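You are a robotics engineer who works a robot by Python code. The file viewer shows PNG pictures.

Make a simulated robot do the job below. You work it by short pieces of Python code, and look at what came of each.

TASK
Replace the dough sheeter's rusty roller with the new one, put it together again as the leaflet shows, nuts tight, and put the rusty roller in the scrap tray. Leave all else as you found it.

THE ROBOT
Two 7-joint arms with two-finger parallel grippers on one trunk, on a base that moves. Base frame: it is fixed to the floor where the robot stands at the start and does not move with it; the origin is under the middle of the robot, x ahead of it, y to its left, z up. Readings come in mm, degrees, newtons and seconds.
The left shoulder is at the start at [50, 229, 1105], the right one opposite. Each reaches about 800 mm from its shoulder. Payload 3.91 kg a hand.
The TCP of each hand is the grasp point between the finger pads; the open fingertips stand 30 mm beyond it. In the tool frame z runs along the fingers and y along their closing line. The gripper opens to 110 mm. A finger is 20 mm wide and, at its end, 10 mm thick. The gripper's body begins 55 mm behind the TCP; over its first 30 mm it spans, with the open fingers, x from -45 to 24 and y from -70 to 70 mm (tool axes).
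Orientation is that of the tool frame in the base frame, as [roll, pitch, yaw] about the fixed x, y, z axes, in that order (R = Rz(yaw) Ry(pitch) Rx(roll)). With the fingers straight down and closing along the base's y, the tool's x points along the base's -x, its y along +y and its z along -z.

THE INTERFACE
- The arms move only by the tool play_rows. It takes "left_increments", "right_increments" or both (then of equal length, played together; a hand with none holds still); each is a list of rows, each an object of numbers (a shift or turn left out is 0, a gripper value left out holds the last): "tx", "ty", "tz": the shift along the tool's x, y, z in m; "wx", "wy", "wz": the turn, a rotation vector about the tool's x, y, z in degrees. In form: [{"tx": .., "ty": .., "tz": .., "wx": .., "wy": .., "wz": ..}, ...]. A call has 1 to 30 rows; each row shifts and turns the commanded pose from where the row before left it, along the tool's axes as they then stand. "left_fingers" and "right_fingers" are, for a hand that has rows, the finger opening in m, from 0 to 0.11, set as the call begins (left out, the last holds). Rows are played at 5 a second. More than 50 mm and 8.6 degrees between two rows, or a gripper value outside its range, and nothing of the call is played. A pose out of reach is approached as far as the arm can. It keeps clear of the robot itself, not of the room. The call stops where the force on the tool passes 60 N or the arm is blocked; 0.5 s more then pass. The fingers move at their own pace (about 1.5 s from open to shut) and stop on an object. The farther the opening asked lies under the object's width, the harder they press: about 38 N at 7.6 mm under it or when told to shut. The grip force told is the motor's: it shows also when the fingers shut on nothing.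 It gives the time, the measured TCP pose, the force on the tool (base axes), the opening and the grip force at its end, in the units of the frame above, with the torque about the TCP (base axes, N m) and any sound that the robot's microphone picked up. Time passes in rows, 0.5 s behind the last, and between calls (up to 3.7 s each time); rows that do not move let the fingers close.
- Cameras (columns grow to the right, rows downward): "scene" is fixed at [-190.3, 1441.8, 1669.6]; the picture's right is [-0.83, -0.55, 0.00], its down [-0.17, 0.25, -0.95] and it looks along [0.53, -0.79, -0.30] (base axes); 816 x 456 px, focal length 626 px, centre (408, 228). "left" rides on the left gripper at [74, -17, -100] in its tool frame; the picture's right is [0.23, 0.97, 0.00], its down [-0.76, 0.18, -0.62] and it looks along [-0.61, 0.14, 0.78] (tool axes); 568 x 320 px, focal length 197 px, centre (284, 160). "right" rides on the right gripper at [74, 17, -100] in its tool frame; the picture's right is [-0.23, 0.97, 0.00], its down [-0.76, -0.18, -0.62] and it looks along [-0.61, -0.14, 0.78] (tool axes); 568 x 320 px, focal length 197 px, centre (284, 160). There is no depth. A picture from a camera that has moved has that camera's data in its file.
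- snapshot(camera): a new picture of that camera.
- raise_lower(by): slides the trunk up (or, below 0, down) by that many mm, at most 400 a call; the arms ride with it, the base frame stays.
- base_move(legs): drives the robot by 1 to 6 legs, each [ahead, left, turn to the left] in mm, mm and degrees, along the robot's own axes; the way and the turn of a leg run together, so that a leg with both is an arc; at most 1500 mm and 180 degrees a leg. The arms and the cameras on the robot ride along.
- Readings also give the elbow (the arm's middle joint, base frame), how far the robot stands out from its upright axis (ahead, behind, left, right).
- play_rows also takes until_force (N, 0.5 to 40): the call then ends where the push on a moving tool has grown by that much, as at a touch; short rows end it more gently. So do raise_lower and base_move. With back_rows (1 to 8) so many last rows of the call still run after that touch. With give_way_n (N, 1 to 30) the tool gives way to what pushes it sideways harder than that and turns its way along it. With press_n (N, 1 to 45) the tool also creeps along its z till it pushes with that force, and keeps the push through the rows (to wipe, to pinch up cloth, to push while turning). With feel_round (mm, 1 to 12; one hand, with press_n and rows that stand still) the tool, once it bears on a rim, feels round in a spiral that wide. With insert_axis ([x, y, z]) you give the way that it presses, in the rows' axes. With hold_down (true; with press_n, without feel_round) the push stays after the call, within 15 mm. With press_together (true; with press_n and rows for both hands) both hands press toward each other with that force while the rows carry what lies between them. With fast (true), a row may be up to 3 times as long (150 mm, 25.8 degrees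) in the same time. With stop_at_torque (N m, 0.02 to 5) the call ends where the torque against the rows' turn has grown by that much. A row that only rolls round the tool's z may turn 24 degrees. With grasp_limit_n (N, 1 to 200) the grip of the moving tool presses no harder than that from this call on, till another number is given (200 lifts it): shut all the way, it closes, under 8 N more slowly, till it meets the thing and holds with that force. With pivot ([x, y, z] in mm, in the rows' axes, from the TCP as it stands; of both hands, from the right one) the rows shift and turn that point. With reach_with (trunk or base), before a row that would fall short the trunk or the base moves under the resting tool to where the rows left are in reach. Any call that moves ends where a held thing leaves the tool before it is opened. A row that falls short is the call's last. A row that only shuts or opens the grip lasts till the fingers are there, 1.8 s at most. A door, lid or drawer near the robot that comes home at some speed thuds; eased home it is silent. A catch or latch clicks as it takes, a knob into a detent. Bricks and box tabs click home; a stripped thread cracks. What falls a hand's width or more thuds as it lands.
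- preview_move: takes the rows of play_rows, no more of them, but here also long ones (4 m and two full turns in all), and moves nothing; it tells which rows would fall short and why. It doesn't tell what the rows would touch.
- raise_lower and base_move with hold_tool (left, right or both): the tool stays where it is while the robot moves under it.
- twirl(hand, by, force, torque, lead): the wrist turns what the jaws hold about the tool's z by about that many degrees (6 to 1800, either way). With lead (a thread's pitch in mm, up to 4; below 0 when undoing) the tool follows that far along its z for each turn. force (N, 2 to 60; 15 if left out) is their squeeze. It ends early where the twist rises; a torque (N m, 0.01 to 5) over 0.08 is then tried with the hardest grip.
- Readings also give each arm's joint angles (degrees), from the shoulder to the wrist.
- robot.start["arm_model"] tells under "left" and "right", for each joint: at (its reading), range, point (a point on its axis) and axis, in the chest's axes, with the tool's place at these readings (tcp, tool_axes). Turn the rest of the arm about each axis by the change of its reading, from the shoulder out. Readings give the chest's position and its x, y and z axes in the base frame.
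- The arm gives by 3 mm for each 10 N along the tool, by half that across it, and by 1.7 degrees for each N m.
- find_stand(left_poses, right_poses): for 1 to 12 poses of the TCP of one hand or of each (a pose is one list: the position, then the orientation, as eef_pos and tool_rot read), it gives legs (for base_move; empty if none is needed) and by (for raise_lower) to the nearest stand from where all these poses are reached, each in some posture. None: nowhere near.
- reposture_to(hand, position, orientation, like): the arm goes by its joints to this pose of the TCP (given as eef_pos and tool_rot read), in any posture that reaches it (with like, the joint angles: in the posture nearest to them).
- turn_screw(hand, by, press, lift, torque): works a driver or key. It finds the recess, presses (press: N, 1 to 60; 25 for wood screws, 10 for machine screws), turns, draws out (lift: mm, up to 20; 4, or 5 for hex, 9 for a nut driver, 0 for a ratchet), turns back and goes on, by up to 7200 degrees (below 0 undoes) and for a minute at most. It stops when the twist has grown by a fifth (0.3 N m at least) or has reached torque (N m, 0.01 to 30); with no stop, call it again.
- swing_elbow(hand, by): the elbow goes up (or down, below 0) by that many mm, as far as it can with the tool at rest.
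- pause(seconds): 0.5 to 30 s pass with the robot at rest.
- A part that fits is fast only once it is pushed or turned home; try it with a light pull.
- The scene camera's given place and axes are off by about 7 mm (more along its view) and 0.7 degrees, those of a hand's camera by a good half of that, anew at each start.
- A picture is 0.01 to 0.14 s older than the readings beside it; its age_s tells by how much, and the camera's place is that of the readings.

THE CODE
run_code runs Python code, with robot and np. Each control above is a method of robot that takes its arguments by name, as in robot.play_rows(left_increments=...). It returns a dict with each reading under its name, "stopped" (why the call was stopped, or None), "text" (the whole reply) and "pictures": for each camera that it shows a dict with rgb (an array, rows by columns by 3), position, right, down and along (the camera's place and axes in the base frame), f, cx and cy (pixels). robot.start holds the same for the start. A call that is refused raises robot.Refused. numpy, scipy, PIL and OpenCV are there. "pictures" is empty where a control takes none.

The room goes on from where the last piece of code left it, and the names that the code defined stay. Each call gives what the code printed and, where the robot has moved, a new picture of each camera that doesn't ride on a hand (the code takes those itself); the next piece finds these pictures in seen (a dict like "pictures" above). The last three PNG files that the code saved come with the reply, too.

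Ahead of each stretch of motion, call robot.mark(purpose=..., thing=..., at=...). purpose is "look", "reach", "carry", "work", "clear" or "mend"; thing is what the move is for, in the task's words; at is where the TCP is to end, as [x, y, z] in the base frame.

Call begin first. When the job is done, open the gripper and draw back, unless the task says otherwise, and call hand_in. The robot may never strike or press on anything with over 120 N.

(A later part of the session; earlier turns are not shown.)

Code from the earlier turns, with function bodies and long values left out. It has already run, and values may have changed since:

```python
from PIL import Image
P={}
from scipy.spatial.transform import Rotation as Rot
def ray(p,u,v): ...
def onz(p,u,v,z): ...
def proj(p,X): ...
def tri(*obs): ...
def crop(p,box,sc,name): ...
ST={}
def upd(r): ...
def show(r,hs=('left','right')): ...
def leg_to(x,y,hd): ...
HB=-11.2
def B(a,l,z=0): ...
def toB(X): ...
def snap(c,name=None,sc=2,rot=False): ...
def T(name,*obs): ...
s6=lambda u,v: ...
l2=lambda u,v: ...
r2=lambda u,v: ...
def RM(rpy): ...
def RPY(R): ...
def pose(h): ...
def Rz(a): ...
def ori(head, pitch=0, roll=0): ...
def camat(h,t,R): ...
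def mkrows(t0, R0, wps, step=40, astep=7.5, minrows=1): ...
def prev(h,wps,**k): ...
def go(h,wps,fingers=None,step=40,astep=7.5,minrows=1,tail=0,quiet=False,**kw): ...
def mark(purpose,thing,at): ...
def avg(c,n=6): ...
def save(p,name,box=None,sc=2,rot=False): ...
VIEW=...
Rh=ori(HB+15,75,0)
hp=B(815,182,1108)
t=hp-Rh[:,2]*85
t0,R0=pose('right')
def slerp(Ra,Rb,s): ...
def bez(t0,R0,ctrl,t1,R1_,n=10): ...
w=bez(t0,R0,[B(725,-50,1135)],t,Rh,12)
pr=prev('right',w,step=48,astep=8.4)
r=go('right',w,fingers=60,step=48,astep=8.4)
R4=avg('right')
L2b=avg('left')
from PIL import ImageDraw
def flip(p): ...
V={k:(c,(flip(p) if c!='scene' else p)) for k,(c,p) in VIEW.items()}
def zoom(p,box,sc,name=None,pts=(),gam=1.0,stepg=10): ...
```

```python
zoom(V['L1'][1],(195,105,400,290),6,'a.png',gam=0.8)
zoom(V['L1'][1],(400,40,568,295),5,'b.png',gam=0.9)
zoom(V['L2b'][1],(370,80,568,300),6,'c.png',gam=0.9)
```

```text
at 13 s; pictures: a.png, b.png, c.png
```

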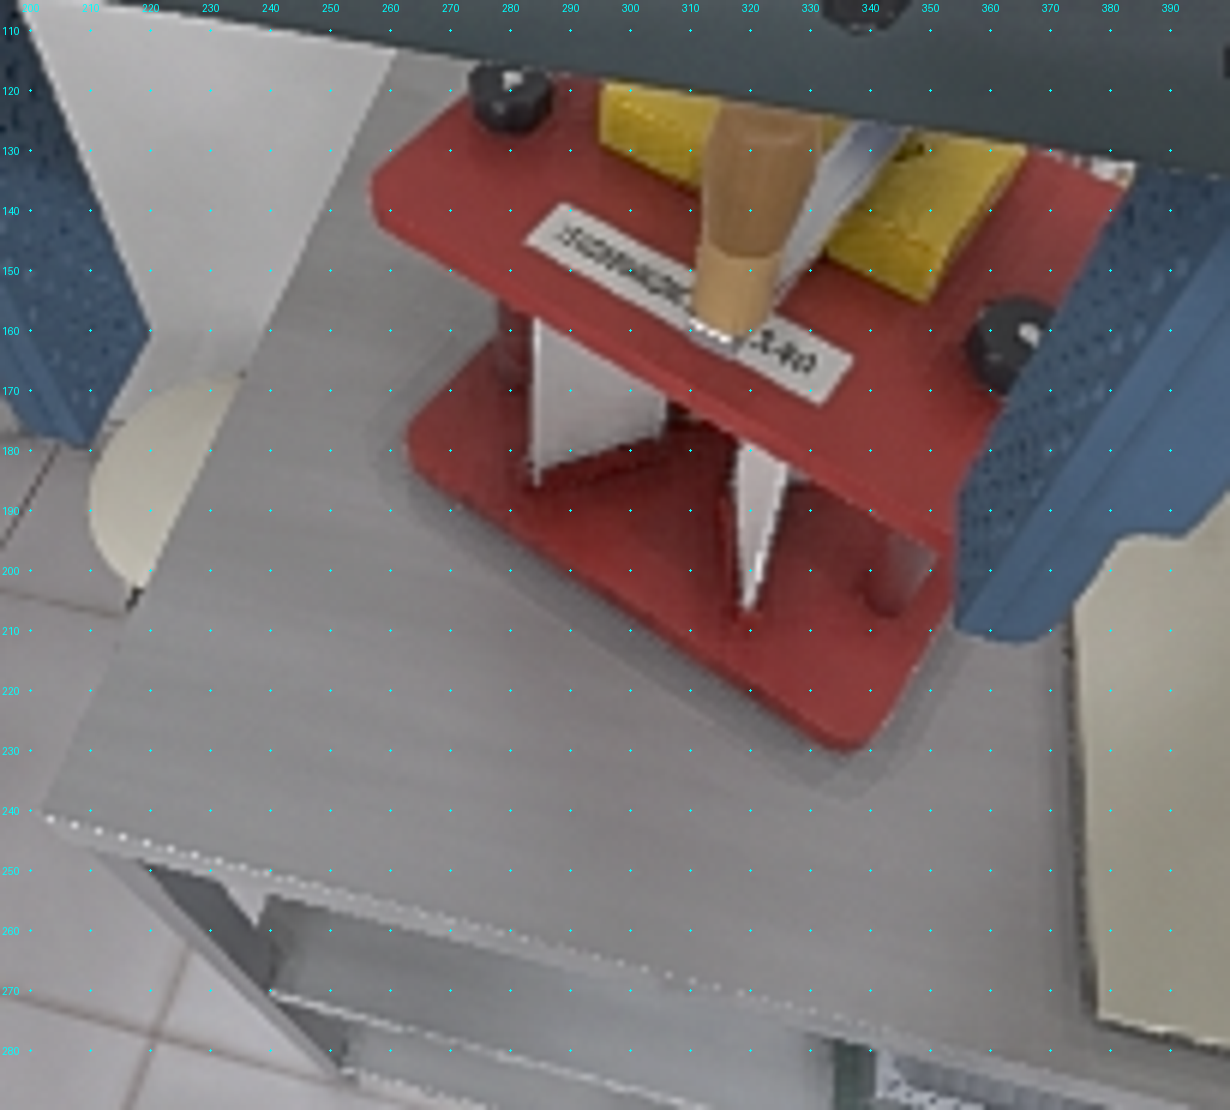

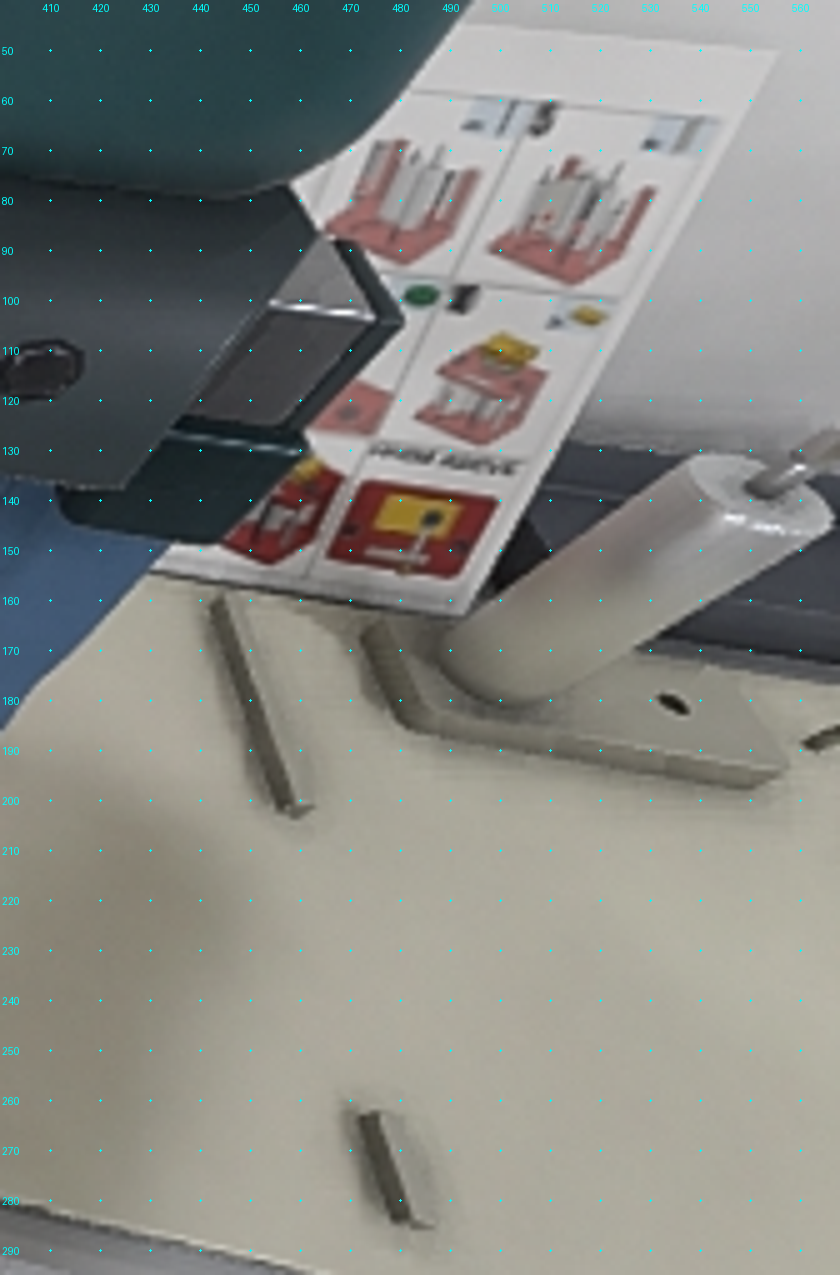

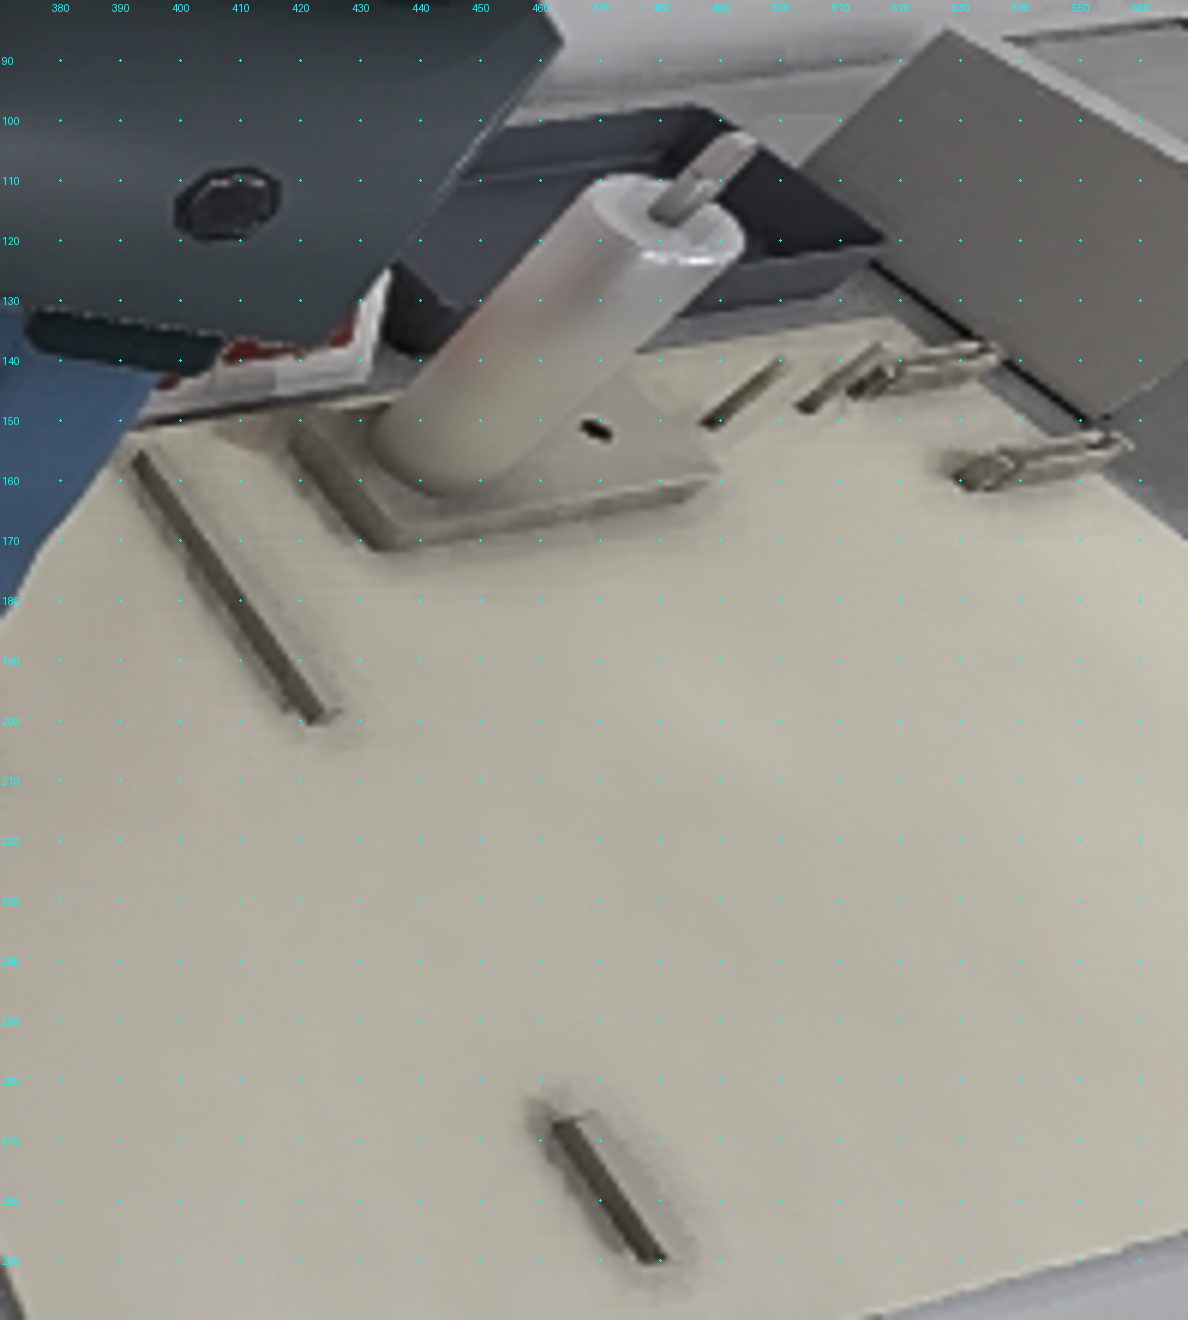

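```python
zoom(V['R3'][1],(110,100,350,320),6,'a.png',gam=0.8)
zoom(V['R3'][1],(320,130,560,280),6,'b.png',gam=0.8)
zoom(V['R4'][1],(420,165,568,320),8,'c.png',gam=0.9)
```

```text
at 13 s; pictures: a.png, b.png, c.png
```

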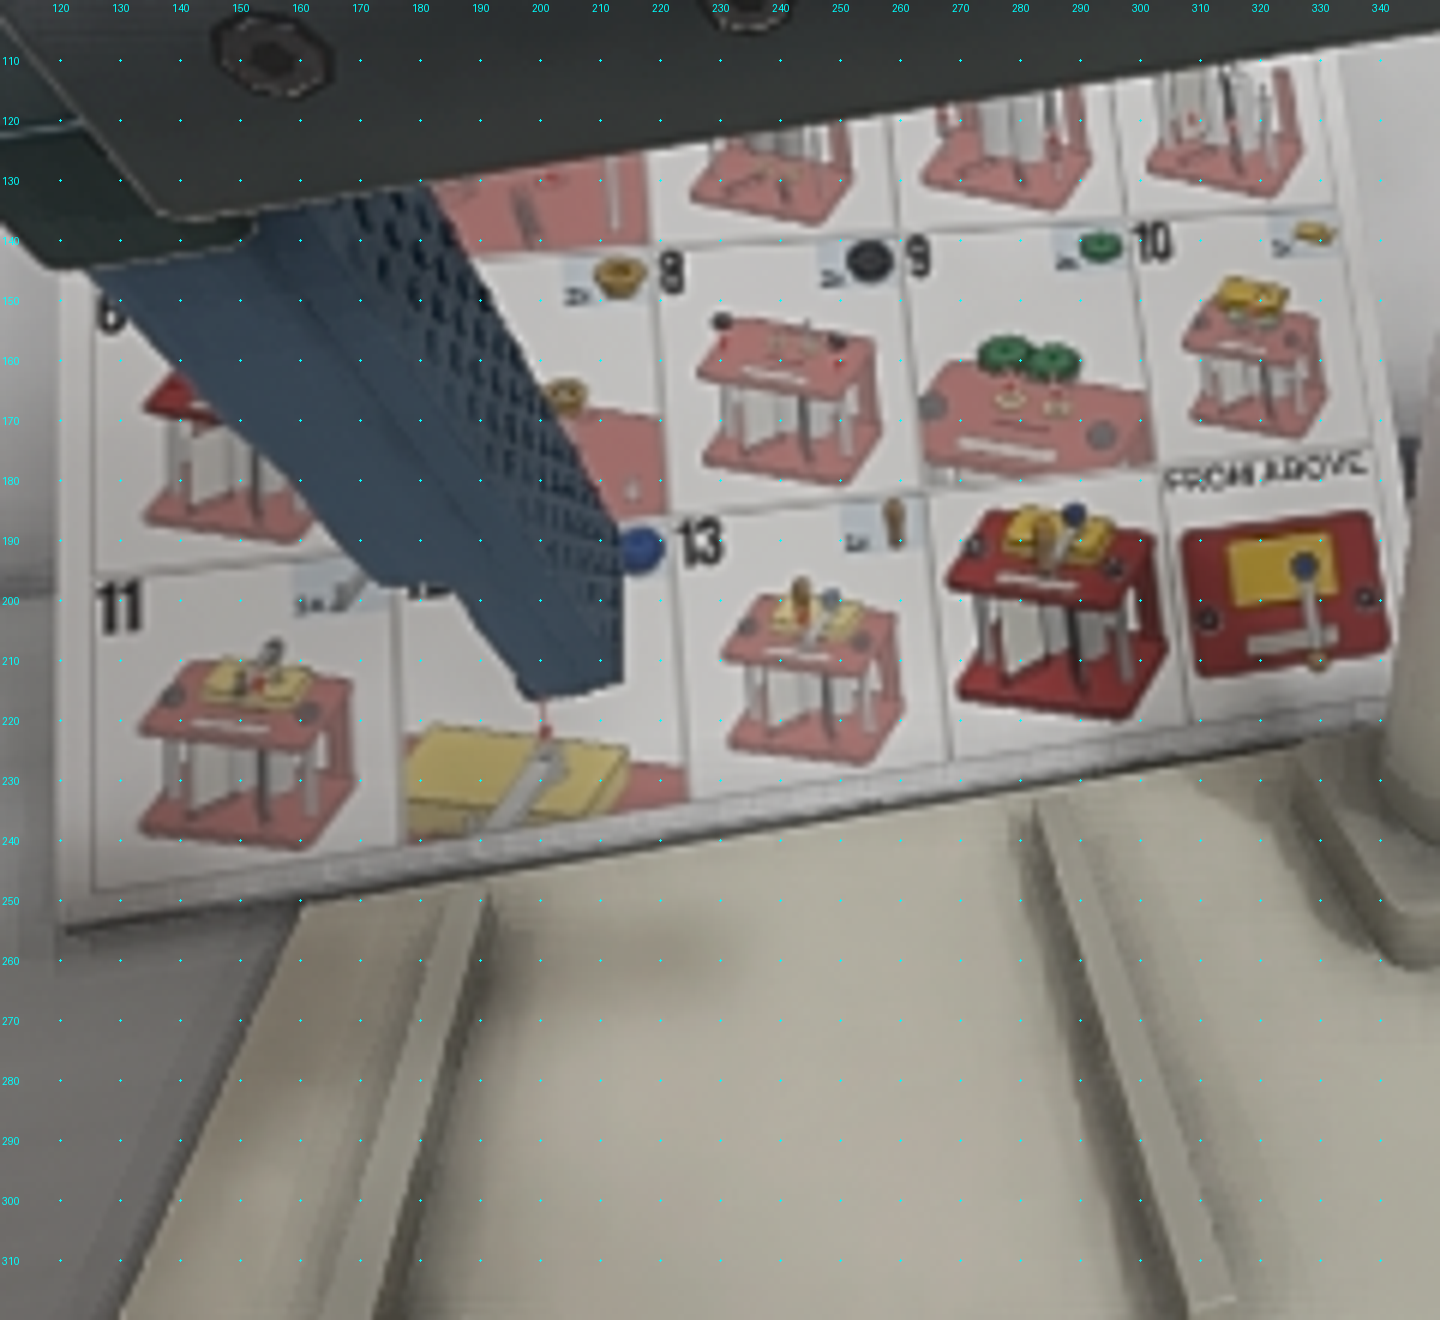

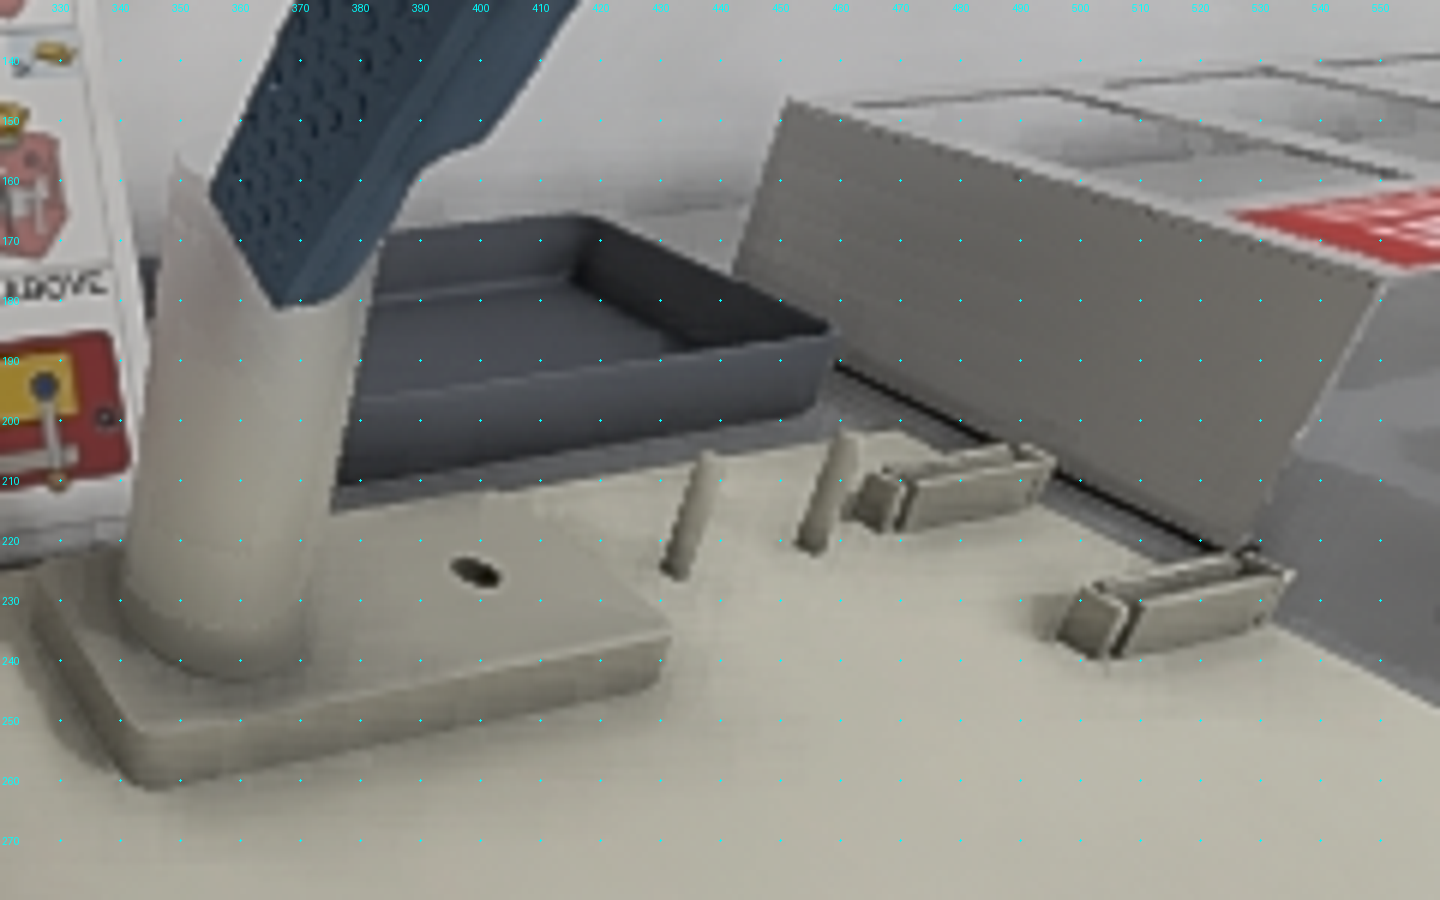

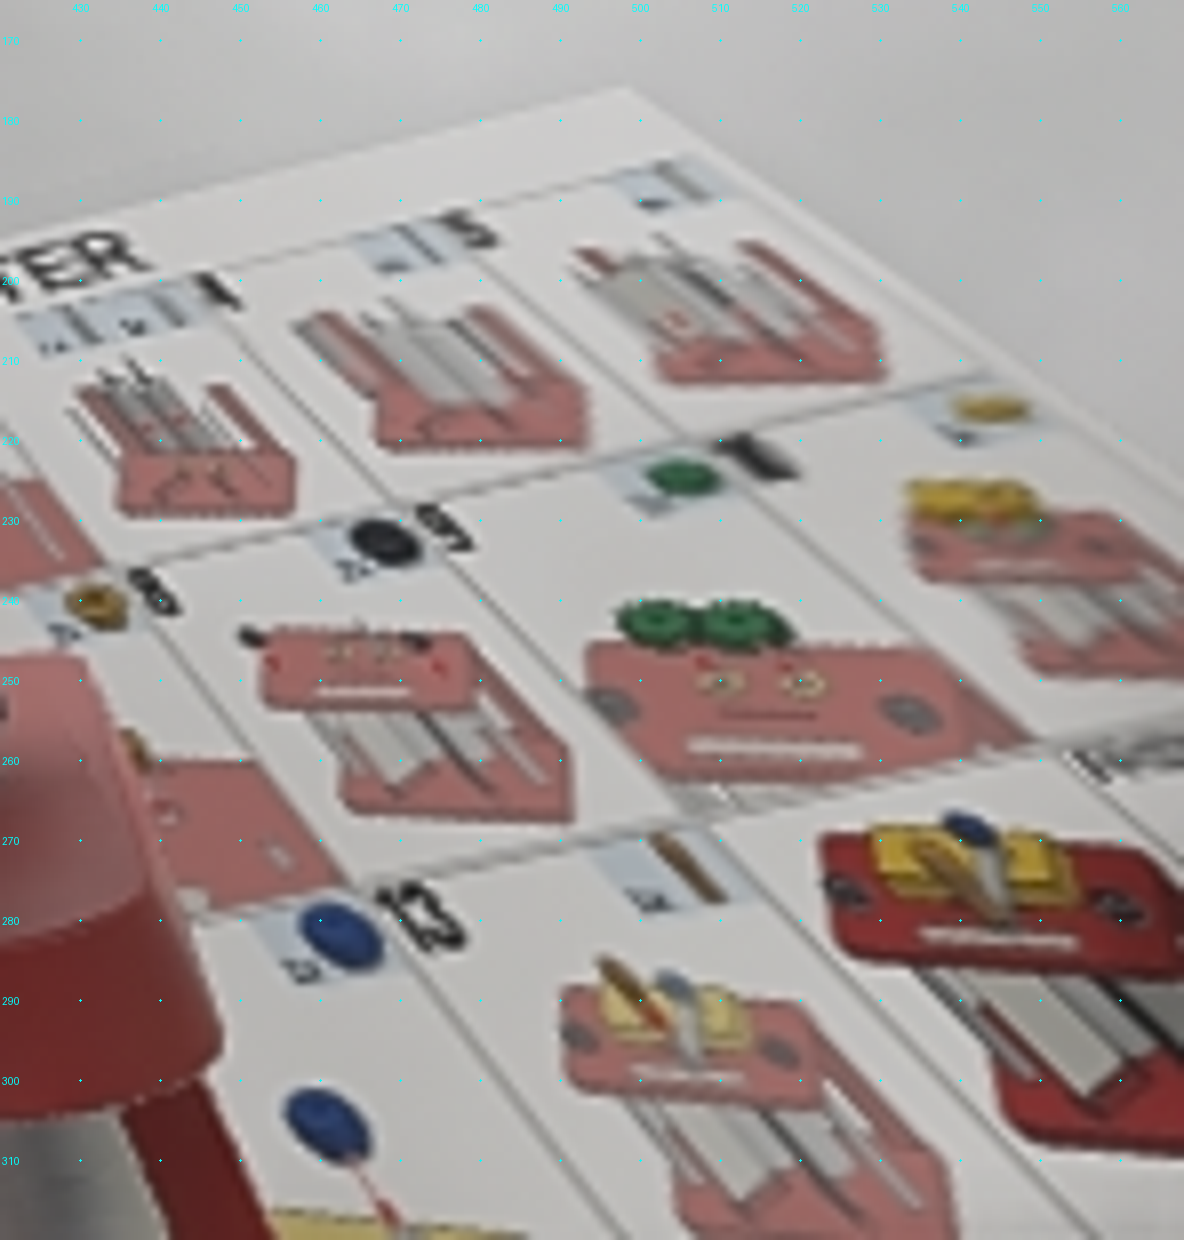

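```python
from scipy.optimize import least_squares
OBS=[]
def add(view,box,sc,**pts):
    for k,(X,Y) in pts.items(): OBS.append((view,k,box[0]+X/sc,box[1]+Y/sc))
add('L2b',(165,110),6,cTBL=(463,265),cTBR=(938,352),cTFL=(357,497),cBFL=(381,548),cBFR=(891,659),cTFR=(903,607),lBL=(351,683),lFL=(312,782),lBR=(832,795),lFR=(816,906),studL=(215,517),studR=(1044,699),p12=(1059,183))
add('R4',(200,160),6,cTFL=(440,597),cBFL=(455,719),cTFR=(992,487),cBFR=(1033,637),cTBR=(1056,456),lFL=(318,797),lBR=(940,696),lFR=(904,737),studR=(1180,493))
add('R1',(10,120),5,cTFL=(314,203),cTFR=(625,250),cBFR=(660,289),lBR=(584,365),lFR=(542,423),studL=(228,219),studR=(699,296),p12=(1131,36),mat=(1086,749),leafBL=(951,144))
add('L1',(195,105),6,lBL=(561,203),lFL=(524,242),lBR=(854,358),lFR=(821,405),studL=(512,79),studR=(1029,333),cBFL=(600,145),cBFR=(927,303),mat=(1098,1018))
add('L1',(400,40),5,leafTR=(780,51),green=(421,296),fab=(432,518),hole=(674,704),g910=(452,281),leafBR=(466,612))
add('L2b',(370,80),6,hole=(597,431),box=(947,29))
add('R3',(110,100),6,green=(1100,246),black=(869,260),blueI=(640,550),fab=(1304,567),fin=(1074,514),g89=(899,234),g910=(1129,217),g78=(654,249),g1213=(670,516),g13F=(922,492),gFA=(1161,468),leafBL=(62,928))
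add('R3',(320,130),6,hole=(476,572),box=(789,98))
add('R4',(420,165),8,green=(683,477),black=(386,542),blueI=(342,936),p12=(328,1125),fin=(968,827),leafTR=(628,87),g89=(402,505),g910=(690,438),g1213=(357,884),g13F=(706,819),g78=(112,568))
add('R2',(98,155),7,p12=(816,817),blueI=(996,606),g78=(1063,42),g1213=(1060,550),leafBL=(27,1140))
add('R2',(243,155),7,black=(444,93),fin=(801,624),fab=(1272,784),g89=(505,43),g13F=(511,548),gFA=(977,547),leafBR=(1543,1125))
DELTA={'left':np.zeros(6),'right':np.zeros(6),'scene':np.zeros(6)}
def adj(p,d):
    M=np.array([p['right'],p['down'],p['along']]).T
    U,_,Vt=np.linalg.svd(M); M=U@Vt
    q=dict(p); q['position']=p['position']+M@d[:3]; M2=M@Rot.from_rotvec(np.radians(d[3:6])).as_matrix()
    q['right'],q['down'],q['along']=M2.T; return q
def C(v): return adj(V[v][1],DELTA[V[v][0]])
PT={}
def BA(extra=None,verbose=True):
    names=sorted({o[1] for o in OBS if sum(1 for q in OBS if q[1]==o[1])>1})
    obs=[o for o in OBS if o[1] in names]; views=sorted({o[0] for o in obs})
    X0=[tri(*[(V[v][1],u,w) for v,k,u,w in obs if k==n])[0] for n in names]
    nv=len(views); cams=['left','right','scene']
    def f(x):
        D={c:x[6*i:6*i+6] for i,c in enumerate(cams)}
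        dv=x[18:18+6*nv].reshape(-1,6); X=x[18+6*nv:].reshape(-1,3)
        cs={v:adj(V[v][1],D[V[v][0]]+dv[i]) for i,v in enumerate(views)}
        res=[(proj(cs[v],X[names.index(k)])-(u,w))/0.35 for v,k,u,w in obs]
        res=list(np.concatenate(res))
        for c in cams: res+=list(D[c]/(np.array([2.5,2.5,2.5,.3,.3,.3])*(2 if c=='scene' else 1)))
        res+=list((dv/np.array([.3,.3,.3,.08,.08,.08])).ravel())
        if extra: res+=list(extra(D,dict(zip(names,X))))
        return np.array(res)
    s=least_squares(f,np.r_[np.zeros(18+6*nv),np.ravel(X0)],loss='soft_l1',f_scale=2)
    cov=np.linalg.inv(s.jac.T@s.jac); sd=np.sqrt(np.diag(cov))
    for i,c in enumerate(cams):
        DELTA[c]=s.x[6*i:6*i+6]; print(c,DELTA[c],'+-',sd[6*i:6*i+6])
    PT.update(dict(zip(names,s.x[18+6*nv:].reshape(-1,3))))
    e=s.fun[:2*len(obs)].reshape(-1,2)*.35
    print('rms px',np.sqrt((e**2).mean()),'worst',[(obs[i][:2],e[i].round(1)) for i in np.argsort(-np.linalg.norm(e,axis=1))[:5]])
    if verbose:
        for i,n in enumerate(names): print(n,PT[n],sd[18+6*nv+3*i:21+6*nv+3*i])
BA()
```

```text
Traceback (most recent call last):
  File "code16", line 11, in <module>
    add('L2b',(370,80),6,hole=(597,431),box=(947,29))
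    ~~~^^^^^^^^^^^^^^^^^^^^^^^^^^^^^^^^^^^^^^^^^^^^^^
TypeError: add() got multiple values for argument 'box'
at 13 s; pictures: none, as the robot has not moved
```

```python
add('L2b',(370,80),6,hole=(597,431),gbox=(947,29))
add('R3',(110,100),6,green=(1100,246),black=(869,260),blueI=(640,550),fab=(1304,567),fin=(1074,514),g89=(899,234),g910=(1129,217),g78=(654,249),g1213=(670,516),g13F=(922,492),gFA=(1161,468),leafBL=(62,928))
add('R3',(320,130),6,hole=(476,572),gbox=(789,98))
add('R4',(420,165),8,green=(683,477),black=(386,542),blueI=(342,936),p12=(328,1125),fin=(968,827),leafTR=(628,87),g89=(402,505),g910=(690,438),g1213=(357,884),g13F=(706,819),g78=(112,568))
add('R2',(98,155),7,p12=(816,817),blueI=(996,606),g78=(1063,42),g1213=(1060,550),leafBL=(27,1140))
add('R2',(243,155),7,black=(444,93),fin=(801,624),fab=(1272,784),g89=(505,43),g13F=(511,548),gFA=(977,547),leafBR=(1543,1125))
DELTA={'left':np.zeros(6),'right':np.zeros(6),'scene':np.zeros(6)}
def adj(p,d):
    M=np.array([p['right'],p['down'],p['along']]).T
    U,_,Vt=np.linalg.svd(M); M=U@Vt
    q=dict(p); q['position']=p['position']+M@d[:3]; M2=M@Rot.from_rotvec(np.radians(d[3:6])).as_matrix()
    q['right'],q['down'],q['along']=M2.T; return q
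def C(v): return adj(V[v][1],DELTA[V[v][0]])
PT={}
def BA(extra=None,verbose=True):
    names=sorted({o[1] for o in OBS if sum(1 for q in OBS if q[1]==o[1])>1})
    obs=[o for o in OBS if o[1] in names]; views=sorted({o[0] for o in obs})
    X0=[tri(*[(V[v][1],u,w) for v,k,u,w in obs if k==n])[0] for n in names]
    nv=len(views); cams=['left','right','scene']
    def f(x):
        D={c:x[6*i:6*i+6] for i,c in enumerate(cams)}
        dv=x[18:18+6*nv].reshape(-1,6); X=x[18+6*nv:].reshape(-1,3)
        cs={v:adj(V[v][1],D[V[v][0]]+dv[i]) for i,v in enumerate(views)}
        res=[(proj(cs[v],X[names.index(k)])-(u,w))/0.35 for v,k,u,w in obs]
        res=list(np.concatenate(res))
        for c in cams: res+=list(D[c]/(np.array([2.5,2.5,2.5,.3,.3,.3])*(2 if c=='scene' else 1)))
        res+=list((dv/np.array([.3,.3,.3,.08,.08,.08])).ravel())
        if extra: res+=list(extra(D,dict(zip(names,X))))
        return np.array(res)
    s=least_squares(f,np.r_[np.zeros(18+6*nv),np.ravel(X0)],loss='soft_l1',f_scale=2)
    cov=np.linalg.inv(s.jac.T@s.jac); sd=np.sqrt(np.diag(cov))
    for i,c in enumerate(cams):
        DELTA[c]=s.x[6*i:6*i+6]; print(c,DELTA[c],'+-',sd[6*i:6*i+6])
    PT.update(dict(zip(names,s.x[18+6*nv:].reshape(-1,3))))
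    e=s.fun[:2*len(obs)].reshape(-1,2)*.35
    print('rms px',np.sqrt((e**2).mean()),'worst',[(obs[i][:2],e[i].round(1)) for i in np.argsort(-np.linalg.norm(e,axis=1))[:5]])
    if verbose:
        for i,n in enumerate(names): print(n,PT[n],sd[18+6*nv+3*i:21+6*nv+3*i])
BA()
```

```text
left [ 4.11  5.14 -5.7   0.   -0.01 -0.31] +- [1.6  1.42 1.2  0.15 0.14 0.13]
right [-4.68  0.93  1.7  -0.14  0.09  0.06] +- [1.62 1.14 0.85 0.13 0.11 0.11]
scene [-0.  0.  0. -0. -0. -0.] +- [5.  5.  5.  0.6 0.6 0.6]
rms px 0.19388473133852285 worst [(('R4', 'g13F'), array([-1.2, -0. ])), (('R4', 'cTFR'), array([-0.7,  0.1])), (('R4', 'lFL'), array([-0.6,  0. ])), (('L1', 'lFL'), array([0.5, 0.1])), (('R1', 'cTFR'), array([ 0.4, -0.2]))]
black [1121.37 -388.95 1016.85] [2.05 2.06 1.41]
blueI [1094.89 -302.77  940.6 ] [1.41 1.88 1.31]
cBFL [ 938.24   47.19 1044.17] [1.35 1.8  1.08]
cBFR [ 868.14  -55.39 1044.42] [1.01 1.66 0.99]
cTBR [ 927.25  -95.92 1066.95] [1.22 1.69 1.07]
cTFL [ 939.04   46.57 1068.3 ] [1.29 1.76 1.04]
cTFR [ 869.42  -56.8  1067.96] [1.   1.66 1.02]
fab [1038.96 -514.86  914.05] [1.66 2.62 1.91]
fin [1066.46 -439.46  937.59] [1.45 2.12 1.46]
g1213 [1096.63 -313.92  949.35] [1.44 1.89 1.33]
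g13F [1081.8  -392.4   948.33] [1.58 2.02 1.44]
g78 [1139.6  -321.79 1024.47] [1.97 1.9  1.29]
g89 [1122.83 -400.22 1024.63] [2.15 2.11 1.4 ]
g910 [1110.42 -480.57 1024.72] [2.42 2.64 1.47]
gFA [1069.33 -473.36  945.79] [2.15 2.64 2.16]
gbox [1032.76 -900.5   970.08] [4.2  9.95 3.43]
green [1107.25 -468.27 1016.5 ] [2.33 2.55 1.47]
hole [ 930.97 -597.44  888.93] [2.36 4.44 3.09]
lBL [ 908.     59.98 1044.05] [1.69 1.86 2.37]
lBR [ 846.01  -30.34 1043.74] [0.99 1.66 0.97]
lFL [ 889.42   71.27 1044.37] [1.18 1.82 1.03]
lFR [ 827.65  -18.39 1043.79] [0.97 1.66 0.96]
leafBL [1085.56 -138.36  864.45] [1.86 1.84 1.75]
leafBR [1001.17 -542.04  876.37] [1.78 3.63 3.32]
leafTR [1153.53 -581.18 1125.8 ] [3.44 3.98 1.55]
mat [ 699.88 -131.42  868.33] [1.17 1.85 2.47]
p12 [1083.94 -270.34  910.79] [1.28 1.88 1.24]
studL [ 949.33   78.49 1063.18] [1.65 1.93 1.33]
studR [ 842.88  -76.23 1062.45] [0.92 1.63 0.99]
at 13 s; pictures: none, as the robot has not moved
```

```python
NOM={'left':(np.array([74,-17,-100.]),),'right':(np.array([74,17,-100.]),)}
# nominal mounts from the start pictures
for h in ('left','right'):
    p=P[h]; t=np.array(robot.start[h+'_eef_pos']);R=RM(robot.start[h+'_tool_rot'])
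    M=np.array([p['right'],p['down'],p['along']]).T
    NOM[h]=(R.T@(p['position']-t),R.T@M); print(h,NOM[h][0],NOM[h][1].T.round(4).tolist())
def toolcam(h,d=None):
    c,M=NOM[h]; p=dict(position=c,right=-M[:,0],down=-M[:,1],along=M[:,2],f=197.4,cx=284.,cy=160.)
    return adj(p,DELTA[h] if d is None else d)
def fpts(op): return [(x,s*(op/2+dy),z) for s in(1,-1) for x in(10,-10) for dy in (0,) for z in (30,0)]
def cat(ims,name):
    W=sum(i.width for i in ims);H=max(i.height for i in ims);o=Image.new('RGB',(W,H));x=0
    for i in ims:o.paste(i,(x,0));x+=i.width
    o.save(name)
for h in('left','right'): print(h,'true cam in tool',toolcam(h)['position'])
pl=[proj(toolcam('left'),q) for q in fpts(80)]
cat([zoom(V['L2b'][1],(190,130,250,200),12,pts=pl,gam=0.6),zoom(V['L2b'][1],(320,150,380,220),12,pts=pl,gam=0.6)],'a.png')
pl=[proj(toolcam('right'),q) for q in fpts(110.3)]
cat([zoom(V['R3'][1],(165,160,225,230),12,pts=pl,gam=0.6),zoom(V['R3'][1],(345,125,405,195),12,pts=pl,gam=0.6)],'b.png')
pl=[proj(toolcam('left'),q) for q in fpts(110.1)]
cat([zoom(V['L0'][1],(170,120,230,190),12,pts=pl,gam=0.6),zoom(V['L0'][1],(340,155,400,225),12,pts=pl,gam=0.6)],'c.png')
```

```text
left [ 72.2 -18.9 -99.5] [[0.2281, 0.9736, -0.0002], [-0.7615, 0.1783, -0.6231], [-0.6066, 0.1423, 0.7821]]
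right [  74.63   15.44 -100.07] [[-0.2254, 0.9743, 0.0016], [-0.7617, -0.1752, -0.6238], [-0.6074, -0.1417, 0.7816]]
left true cam in tool [  78.64  -24.63 -100.75]
right true cam in tool [ 73.25  19.92 -98.15]
at 13 s; pictures: a.png, b.png, c.png
```

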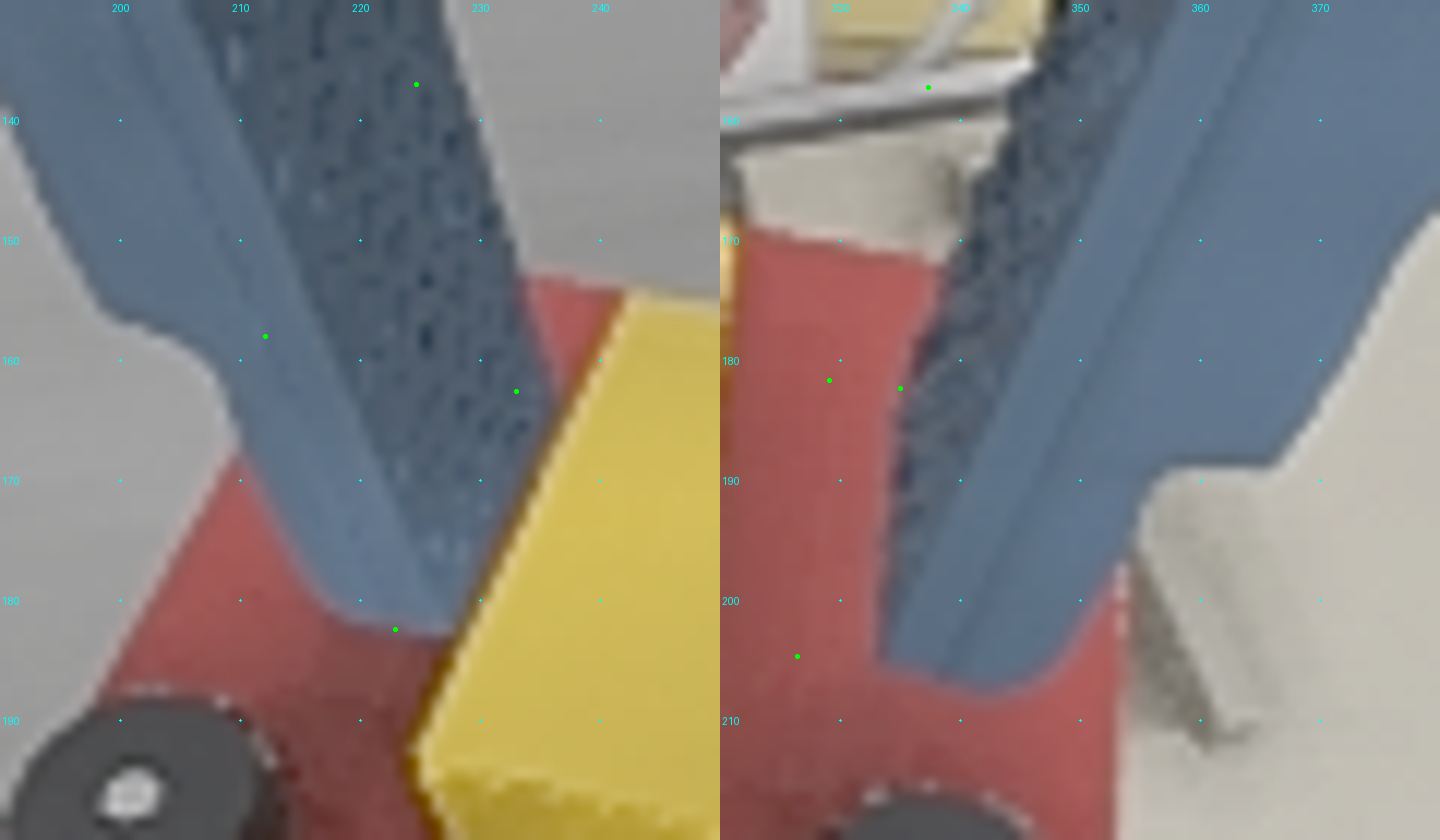

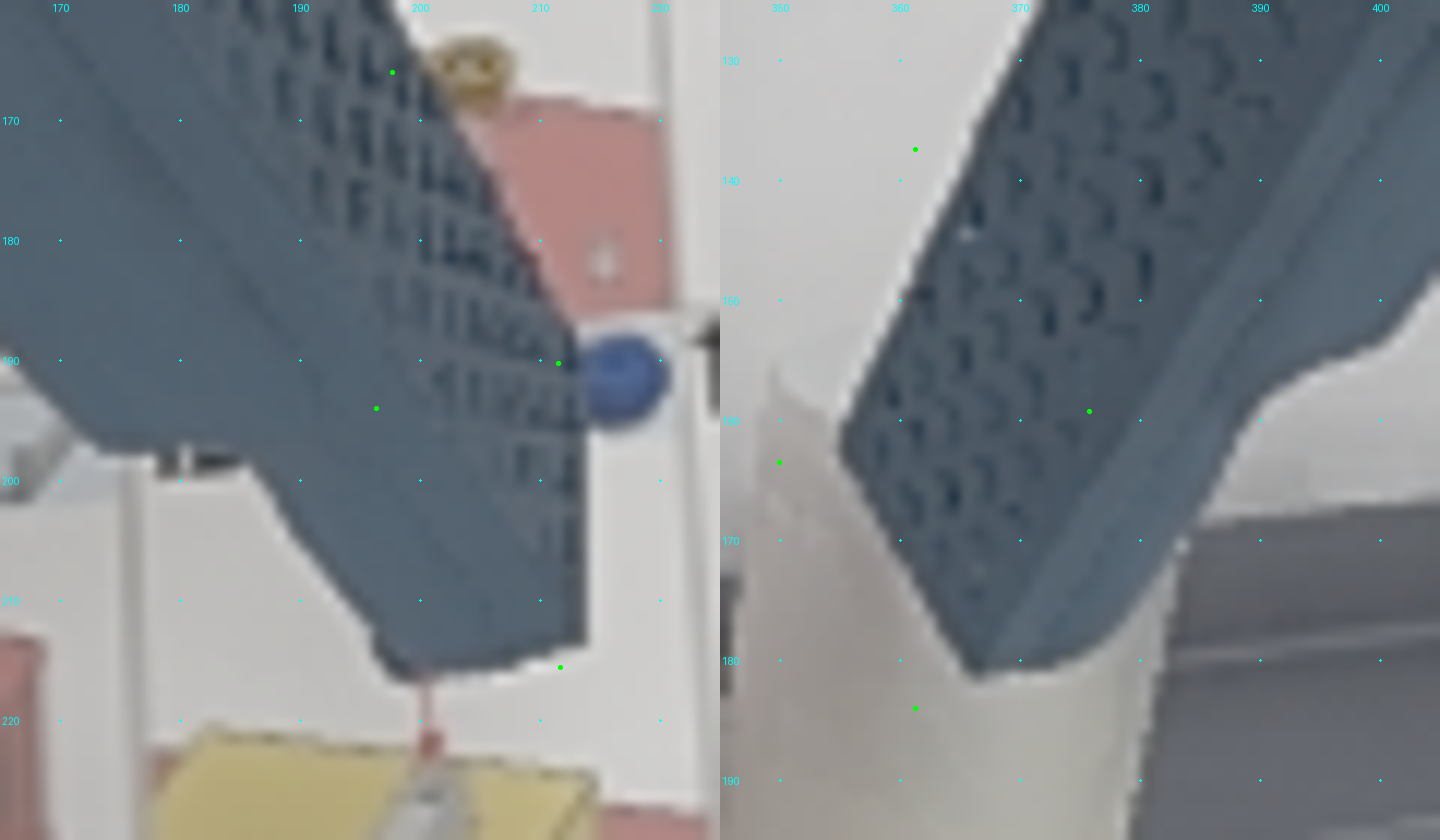

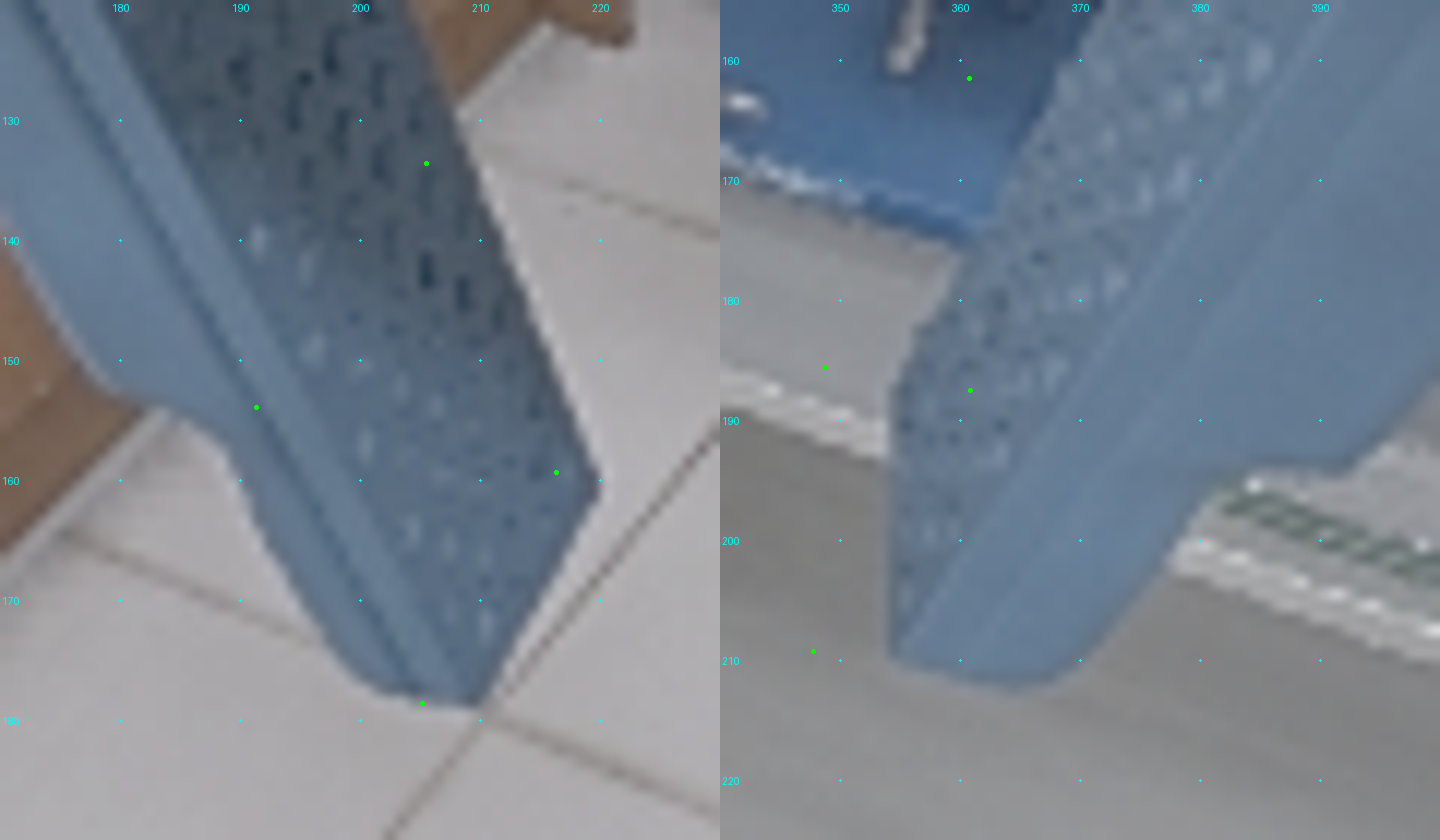

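```python
RD={'R2':([1022.4,-345.9,1074.9],[-173.5,26.1,-176.4]),'R3':([851.1,-339.7,1084.8],[-172.7,29.3,171.5]),'L2':([864.3,-5.0,1205.7],[179.9,-0.2,144.8]),'R4':([755.0,15.2,1128.1],[-178.6,74.9,-175.1]),'L2b':(ST['left_eef_pos'],ST['left_tool_rot'])}
for k,(t,rp) in RD.items():
    p=VIEW[k][1];R=RM(rp);M=np.array([p['right'],p['down'],p['along']]).T
    print(k,R.T@(p['position']-np.array(t)),(R.T@M).T.round(4).tolist())
for i in range(3):
    for c in('left','right'):
        p=robot.snapshot(camera=c)['pictures'][c]; print(c,p['position'],p['along'].round(4).tolist())
print(ST['left_eef_pos'],ST['left_tool_rot'],ST['robot x, y, heading'],ST['chest position'],ST['chest axes'])
print({k:(v['pictures'].keys()) for k,v in [('r',r)]})
for c in r['pictures']: print(c,r['pictures'][c]['position'])
```

```text
R2 [ 73.02  18.32 -98.16] [[-0.2278, 0.9737, -0.0007], [-0.7603, -0.1783, -0.6247], [-0.6084, -0.1418, 0.7809]]
R3 [ 73.69  14.77 -99.54] [[-0.2258, 0.9742, 0.0005], [-0.7625, -0.1763, -0.6225], [-0.6063, -0.1409, 0.7827]]
L2 [ 72.83 -19.38 -99.28] [[0.2279, 0.9737, 0.0005], [-0.7613, 0.1786, -0.6233], [-0.6069, 0.1418, 0.782]]
R4 [ 73.79  15.56 -99.6 ] [[-0.2275, 0.9737, 0.0021], [-0.7602, -0.1763, -0.6253], [-0.6085, -0.1438, 0.7804]]
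L2b [ 71.71 -18.57 -99.51] [[0.2268, 0.974, 0.0011], [-0.7616, 0.1781, -0.6231], [-0.6071, 0.1404, 0.7822]]
left [ 795.    21.2 1305.4] [0.5771, -0.2323, -0.783]
right [ 638.9   23.3 1082.7] [0.9189, -0.0846, 0.3852]
left [ 795.    21.2 1305.4] [0.5771, -0.2323, -0.783]
right [ 638.9   23.3 1082.7] [0.9189, -0.0846, 0.3852]
left [ 795.    21.2 1305.4] [0.5771, -0.2323, -0.783]
right [ 638.9   23.3 1082.7] [0.9189, -0.0846, 0.3852]
[864.3, -4.6, 1205.8] [179.9, -0.1, 144.9] [367.4, -27.9, -11.5] [367.4, -26.9, 1226.8] [[0.9802, -0.1979, 0.0001], [0.1979, 0.9802, -0.0001], [0.0, 0.0001, 1.0]]
{'r': dict_keys([])}
at 13 s; pictures: none, as the robot has not moved
```

```python
r=upd(robot.pause(seconds=0.5)); show(r); print(r['chest position'],r['robot x, y, heading'])
for h in('left','right'):
    p=robot.snapshot(camera=h)['pictures'][h]; t,R=pose(h);M=np.array([p['right'],p['down'],p['along']]).T
    print(h,p['position'],R.T@(p['position']-t),(R.T@M).T.round(4).tolist())
for h in('left','right'):
    print(robot.start['pictures'].keys())
```

```text
stopped: None | clock 13.6
left [864.3, -4.7, 1205.8] [179.9, -0.1, 144.9] F [-0.5, 0.6, 0.2] T [-0.03, -0.04, -0.06] open 80.0 grip 0.0 q [110.8, 28.4, -88.9, 85.0, 107.5, -102.4, 35.0]
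right [754.8, 14.7, 1128.1] [-178.6, 74.9, -175.1] F [0.4, -0.5, 0.2] T [0.0, 0.03, 0.0] open 60.5 grip 0.0 q [114.1, -12.5, -110.8, 120.9, -146.3, 98.5, -52.0]
[367.5, -27.1, 1226.8] [367.4, -27.9, -11.5]
left [ 795.    21.1 1305.4] [ 71.71 -18.57 -99.51] [[0.2269, 0.974, 0.0014], [-0.7615, 0.1783, -0.6231], [-0.6072, 0.1403, 0.7821]]
right [ 638.1   22.5 1083. ] [  73.66   15.29 -100.27] [[-0.2281, 0.9737, -0.0012], [-0.7611, -0.1791, -0.6235], [-0.6072, -0.1413, 0.7819]]
dict_keys(['scene', 'right', 'left'])
dict_keys(['scene', 'right', 'left'])
at 14 s; pictures: scene
```

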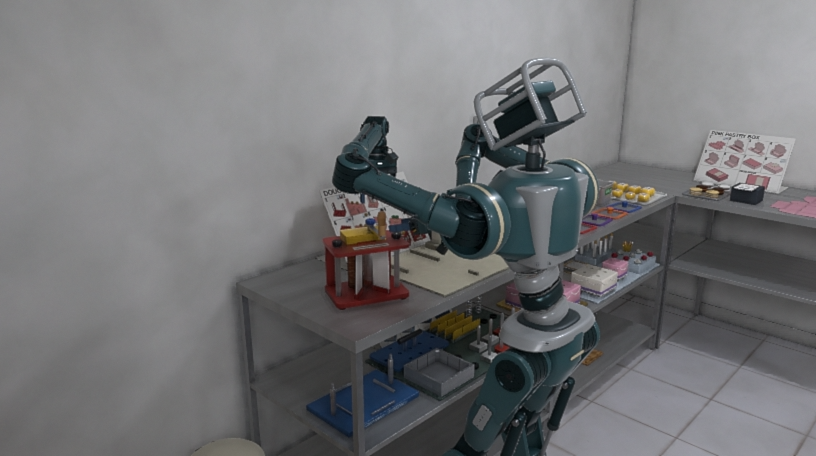

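```python
Ml=np.array([[0.2275,0.9738,0],[-0.7614,0.1779,-0.6234],[-0.6070,0.1418,0.7819]]).T
Mr=np.array([[-0.2275,0.9738,0],[-0.7614,-0.1779,-0.6234],[-0.6070,-0.1418,0.7819]]).T
NOM={'left':(np.array([74,-17,-100.]),Ml),'right':(np.array([74,17,-100.]),Mr)}
FO=[('left',110.1,1,-1,220.1,160.6),('left',110.1,1,1,210.1,178.9),('left',110.1,-1,-1,354.0,187.7),('left',110.1,-1,1,353.9,209.8),
('left',80,1,-1,236.7,164.0),('left',80,1,1,227.9,183.1),('left',80,-1,-1,334.8,183.3),('left',80,-1,1,333.1,205.0),
('right',110.3,1,-1,213.8,188.3),('right',110.3,1,1,213.9,213.9),('right',110.3,-1,-1,354.8,162.1),('right',110.3,-1,1,366.0,182.0),
('right',60.5,1,1,251.0,205.7),('right',60.5,-1,-1,326.2,167.0),('right',60.5,-1,1,334.7,187.7)]
def fres(D,g=(10,30,0)):
    return np.concatenate([(proj(toolcam(h,D[h]),(sx*g[0],sy*(op/2+g[2]),g[1]))-(u,v)) for h,op,sy,sx,u,v in FO])
def f(x):
    D={'left':np.r_[x[:3],DELTA['left'][3:]],'right':np.r_[x[3:6],DELTA['right'][3:]]}
    return np.r_[fres(D,(x[6],30,x[7]))]
s=least_squares(f,np.r_[np.zeros(6),10,0]); print(s.x,s.fun.round(1))
G=(s.x[6],30,s.x[7])
BA(lambda D,X:fres(D,G)/0.4)
print(fres(DELTA,G).round(1))
```

```text
[ 2.4   3.52 -6.1  -5.69  2.53  1.97  9.64  0.93] [ 0.3  0.1 -0.1  0.2  0.3 -0.5  0.   0.1  0.2 -0.1 -0.2 -0.2 -0.1  0.
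 -0.4  0.4 -0.1  1.   0.2 -0.3 -0.2 -0.4  0.  -0.7 -0.1  0.1 -0.4  0.3
  0.5  0.1]
left [ 2.38  3.02 -5.89 -0.21  0.01 -0.23] +- [0.33 0.4  0.33 0.13 0.1  0.09]
right [-5.89  2.45  1.91 -0.13  0.16  0.09] +- [0.27 0.35 0.32 0.13 0.09 0.08]
scene [-0.  0.  0.  0. -0. -0.] +- [5.  5.  5.  0.6 0.6 0.6]
rms px 0.20834996914770598 worst [(('R4', 'g13F'), array([-1.1, -0. ])), (('R4', 'lFL'), array([-0.9,  0. ])), (('R4', 'cTFR'), array([-0.6,  0.1])), (('R1', 'cTFR'), array([ 0.5, -0.4])), (('L1', 'lFL'), array([0.5, 0. ]))]
black [1121.82 -388.23 1015.33] [1.83 1.03 1.02]
blueI [1095.19 -301.83  939.16] [1.11 0.75 0.96]
cBFL [ 940.18   48.65 1042.94] [0.92 0.49 0.68]
cBFR [ 869.42  -54.33 1043.18] [0.61 0.41 0.47]
cTBR [ 928.96  -95.28 1065.72] [0.85 0.59 0.58]
cTFL [ 941.07   47.97 1067.1 ] [0.81 0.48 0.62]
cTFR [ 870.75  -55.81 1066.78] [0.64 0.47 0.47]
fab [1038.7  -513.84  912.78] [1.42 1.72 1.67]
fin [1066.57 -438.6   936.09] [1.18 1.08 1.07]
g1213 [1096.93 -312.99  947.89] [1.15 0.75 0.97]
g13F [1081.98 -391.56  946.83] [1.32 0.95 1.07]
g78 [1140.01 -320.95 1023.04] [1.73 0.79 0.92]
g89 [1123.3  -399.55 1023.12] [1.93 1.12 1.01]
g910 [1110.85 -479.99 1023.14] [2.19 1.89 1.06]
gFA [1069.18 -472.44  944.48] [1.97 1.81 1.94]
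gbox [1031.07 -897.1   969.16] [3.85 9.33 3.14]
green [1107.67 -467.66 1014.93] [2.1  1.78 1.07]
hole [ 929.61 -594.5   889.1 ] [2.08 3.85 2.89]
lBL [ 909.89   61.73 1042.74] [1.39 0.59 2.18]
lBR [ 847.22  -29.14 1042.53] [0.58 0.38 0.43]
lFL [ 891.14   73.01 1043.24] [0.75 0.52 0.58]
lFR [ 828.77  -17.13 1042.61] [0.55 0.36 0.41]
leafBL [1085.71 -137.68  863.51] [1.61 1.06 1.57]
leafBR [1001.01 -541.33  874.74] [1.57 3.11 3.22]
leafTR [1153.95 -580.68 1124.14] [3.16 3.5  1.09]
mat [ 699.89 -130.19  867.55] [0.9  0.77 2.1 ]
p12 [1084.21 -269.4   909.46] [0.94 0.74 0.9 ]
studL [ 951.91   80.38 1061.44] [1.09 0.63 1.06]
studR [ 844.05  -75.26 1061.3 ] [0.52 0.4  0.41]
[ 0.2  0.  -0.1  0.2  0.4 -0.7  0.1  0.   0.1 -0.1 -0.3 -0.2 -0.  -0.1
 -0.3  0.3 -0.1  1.1  0.3 -0.1 -0.2 -0.3 -0.  -0.7 -0.   0.2 -0.4  0.4
  0.5  0.2]
at 14 s; pictures: none, as the robot has not moved
```

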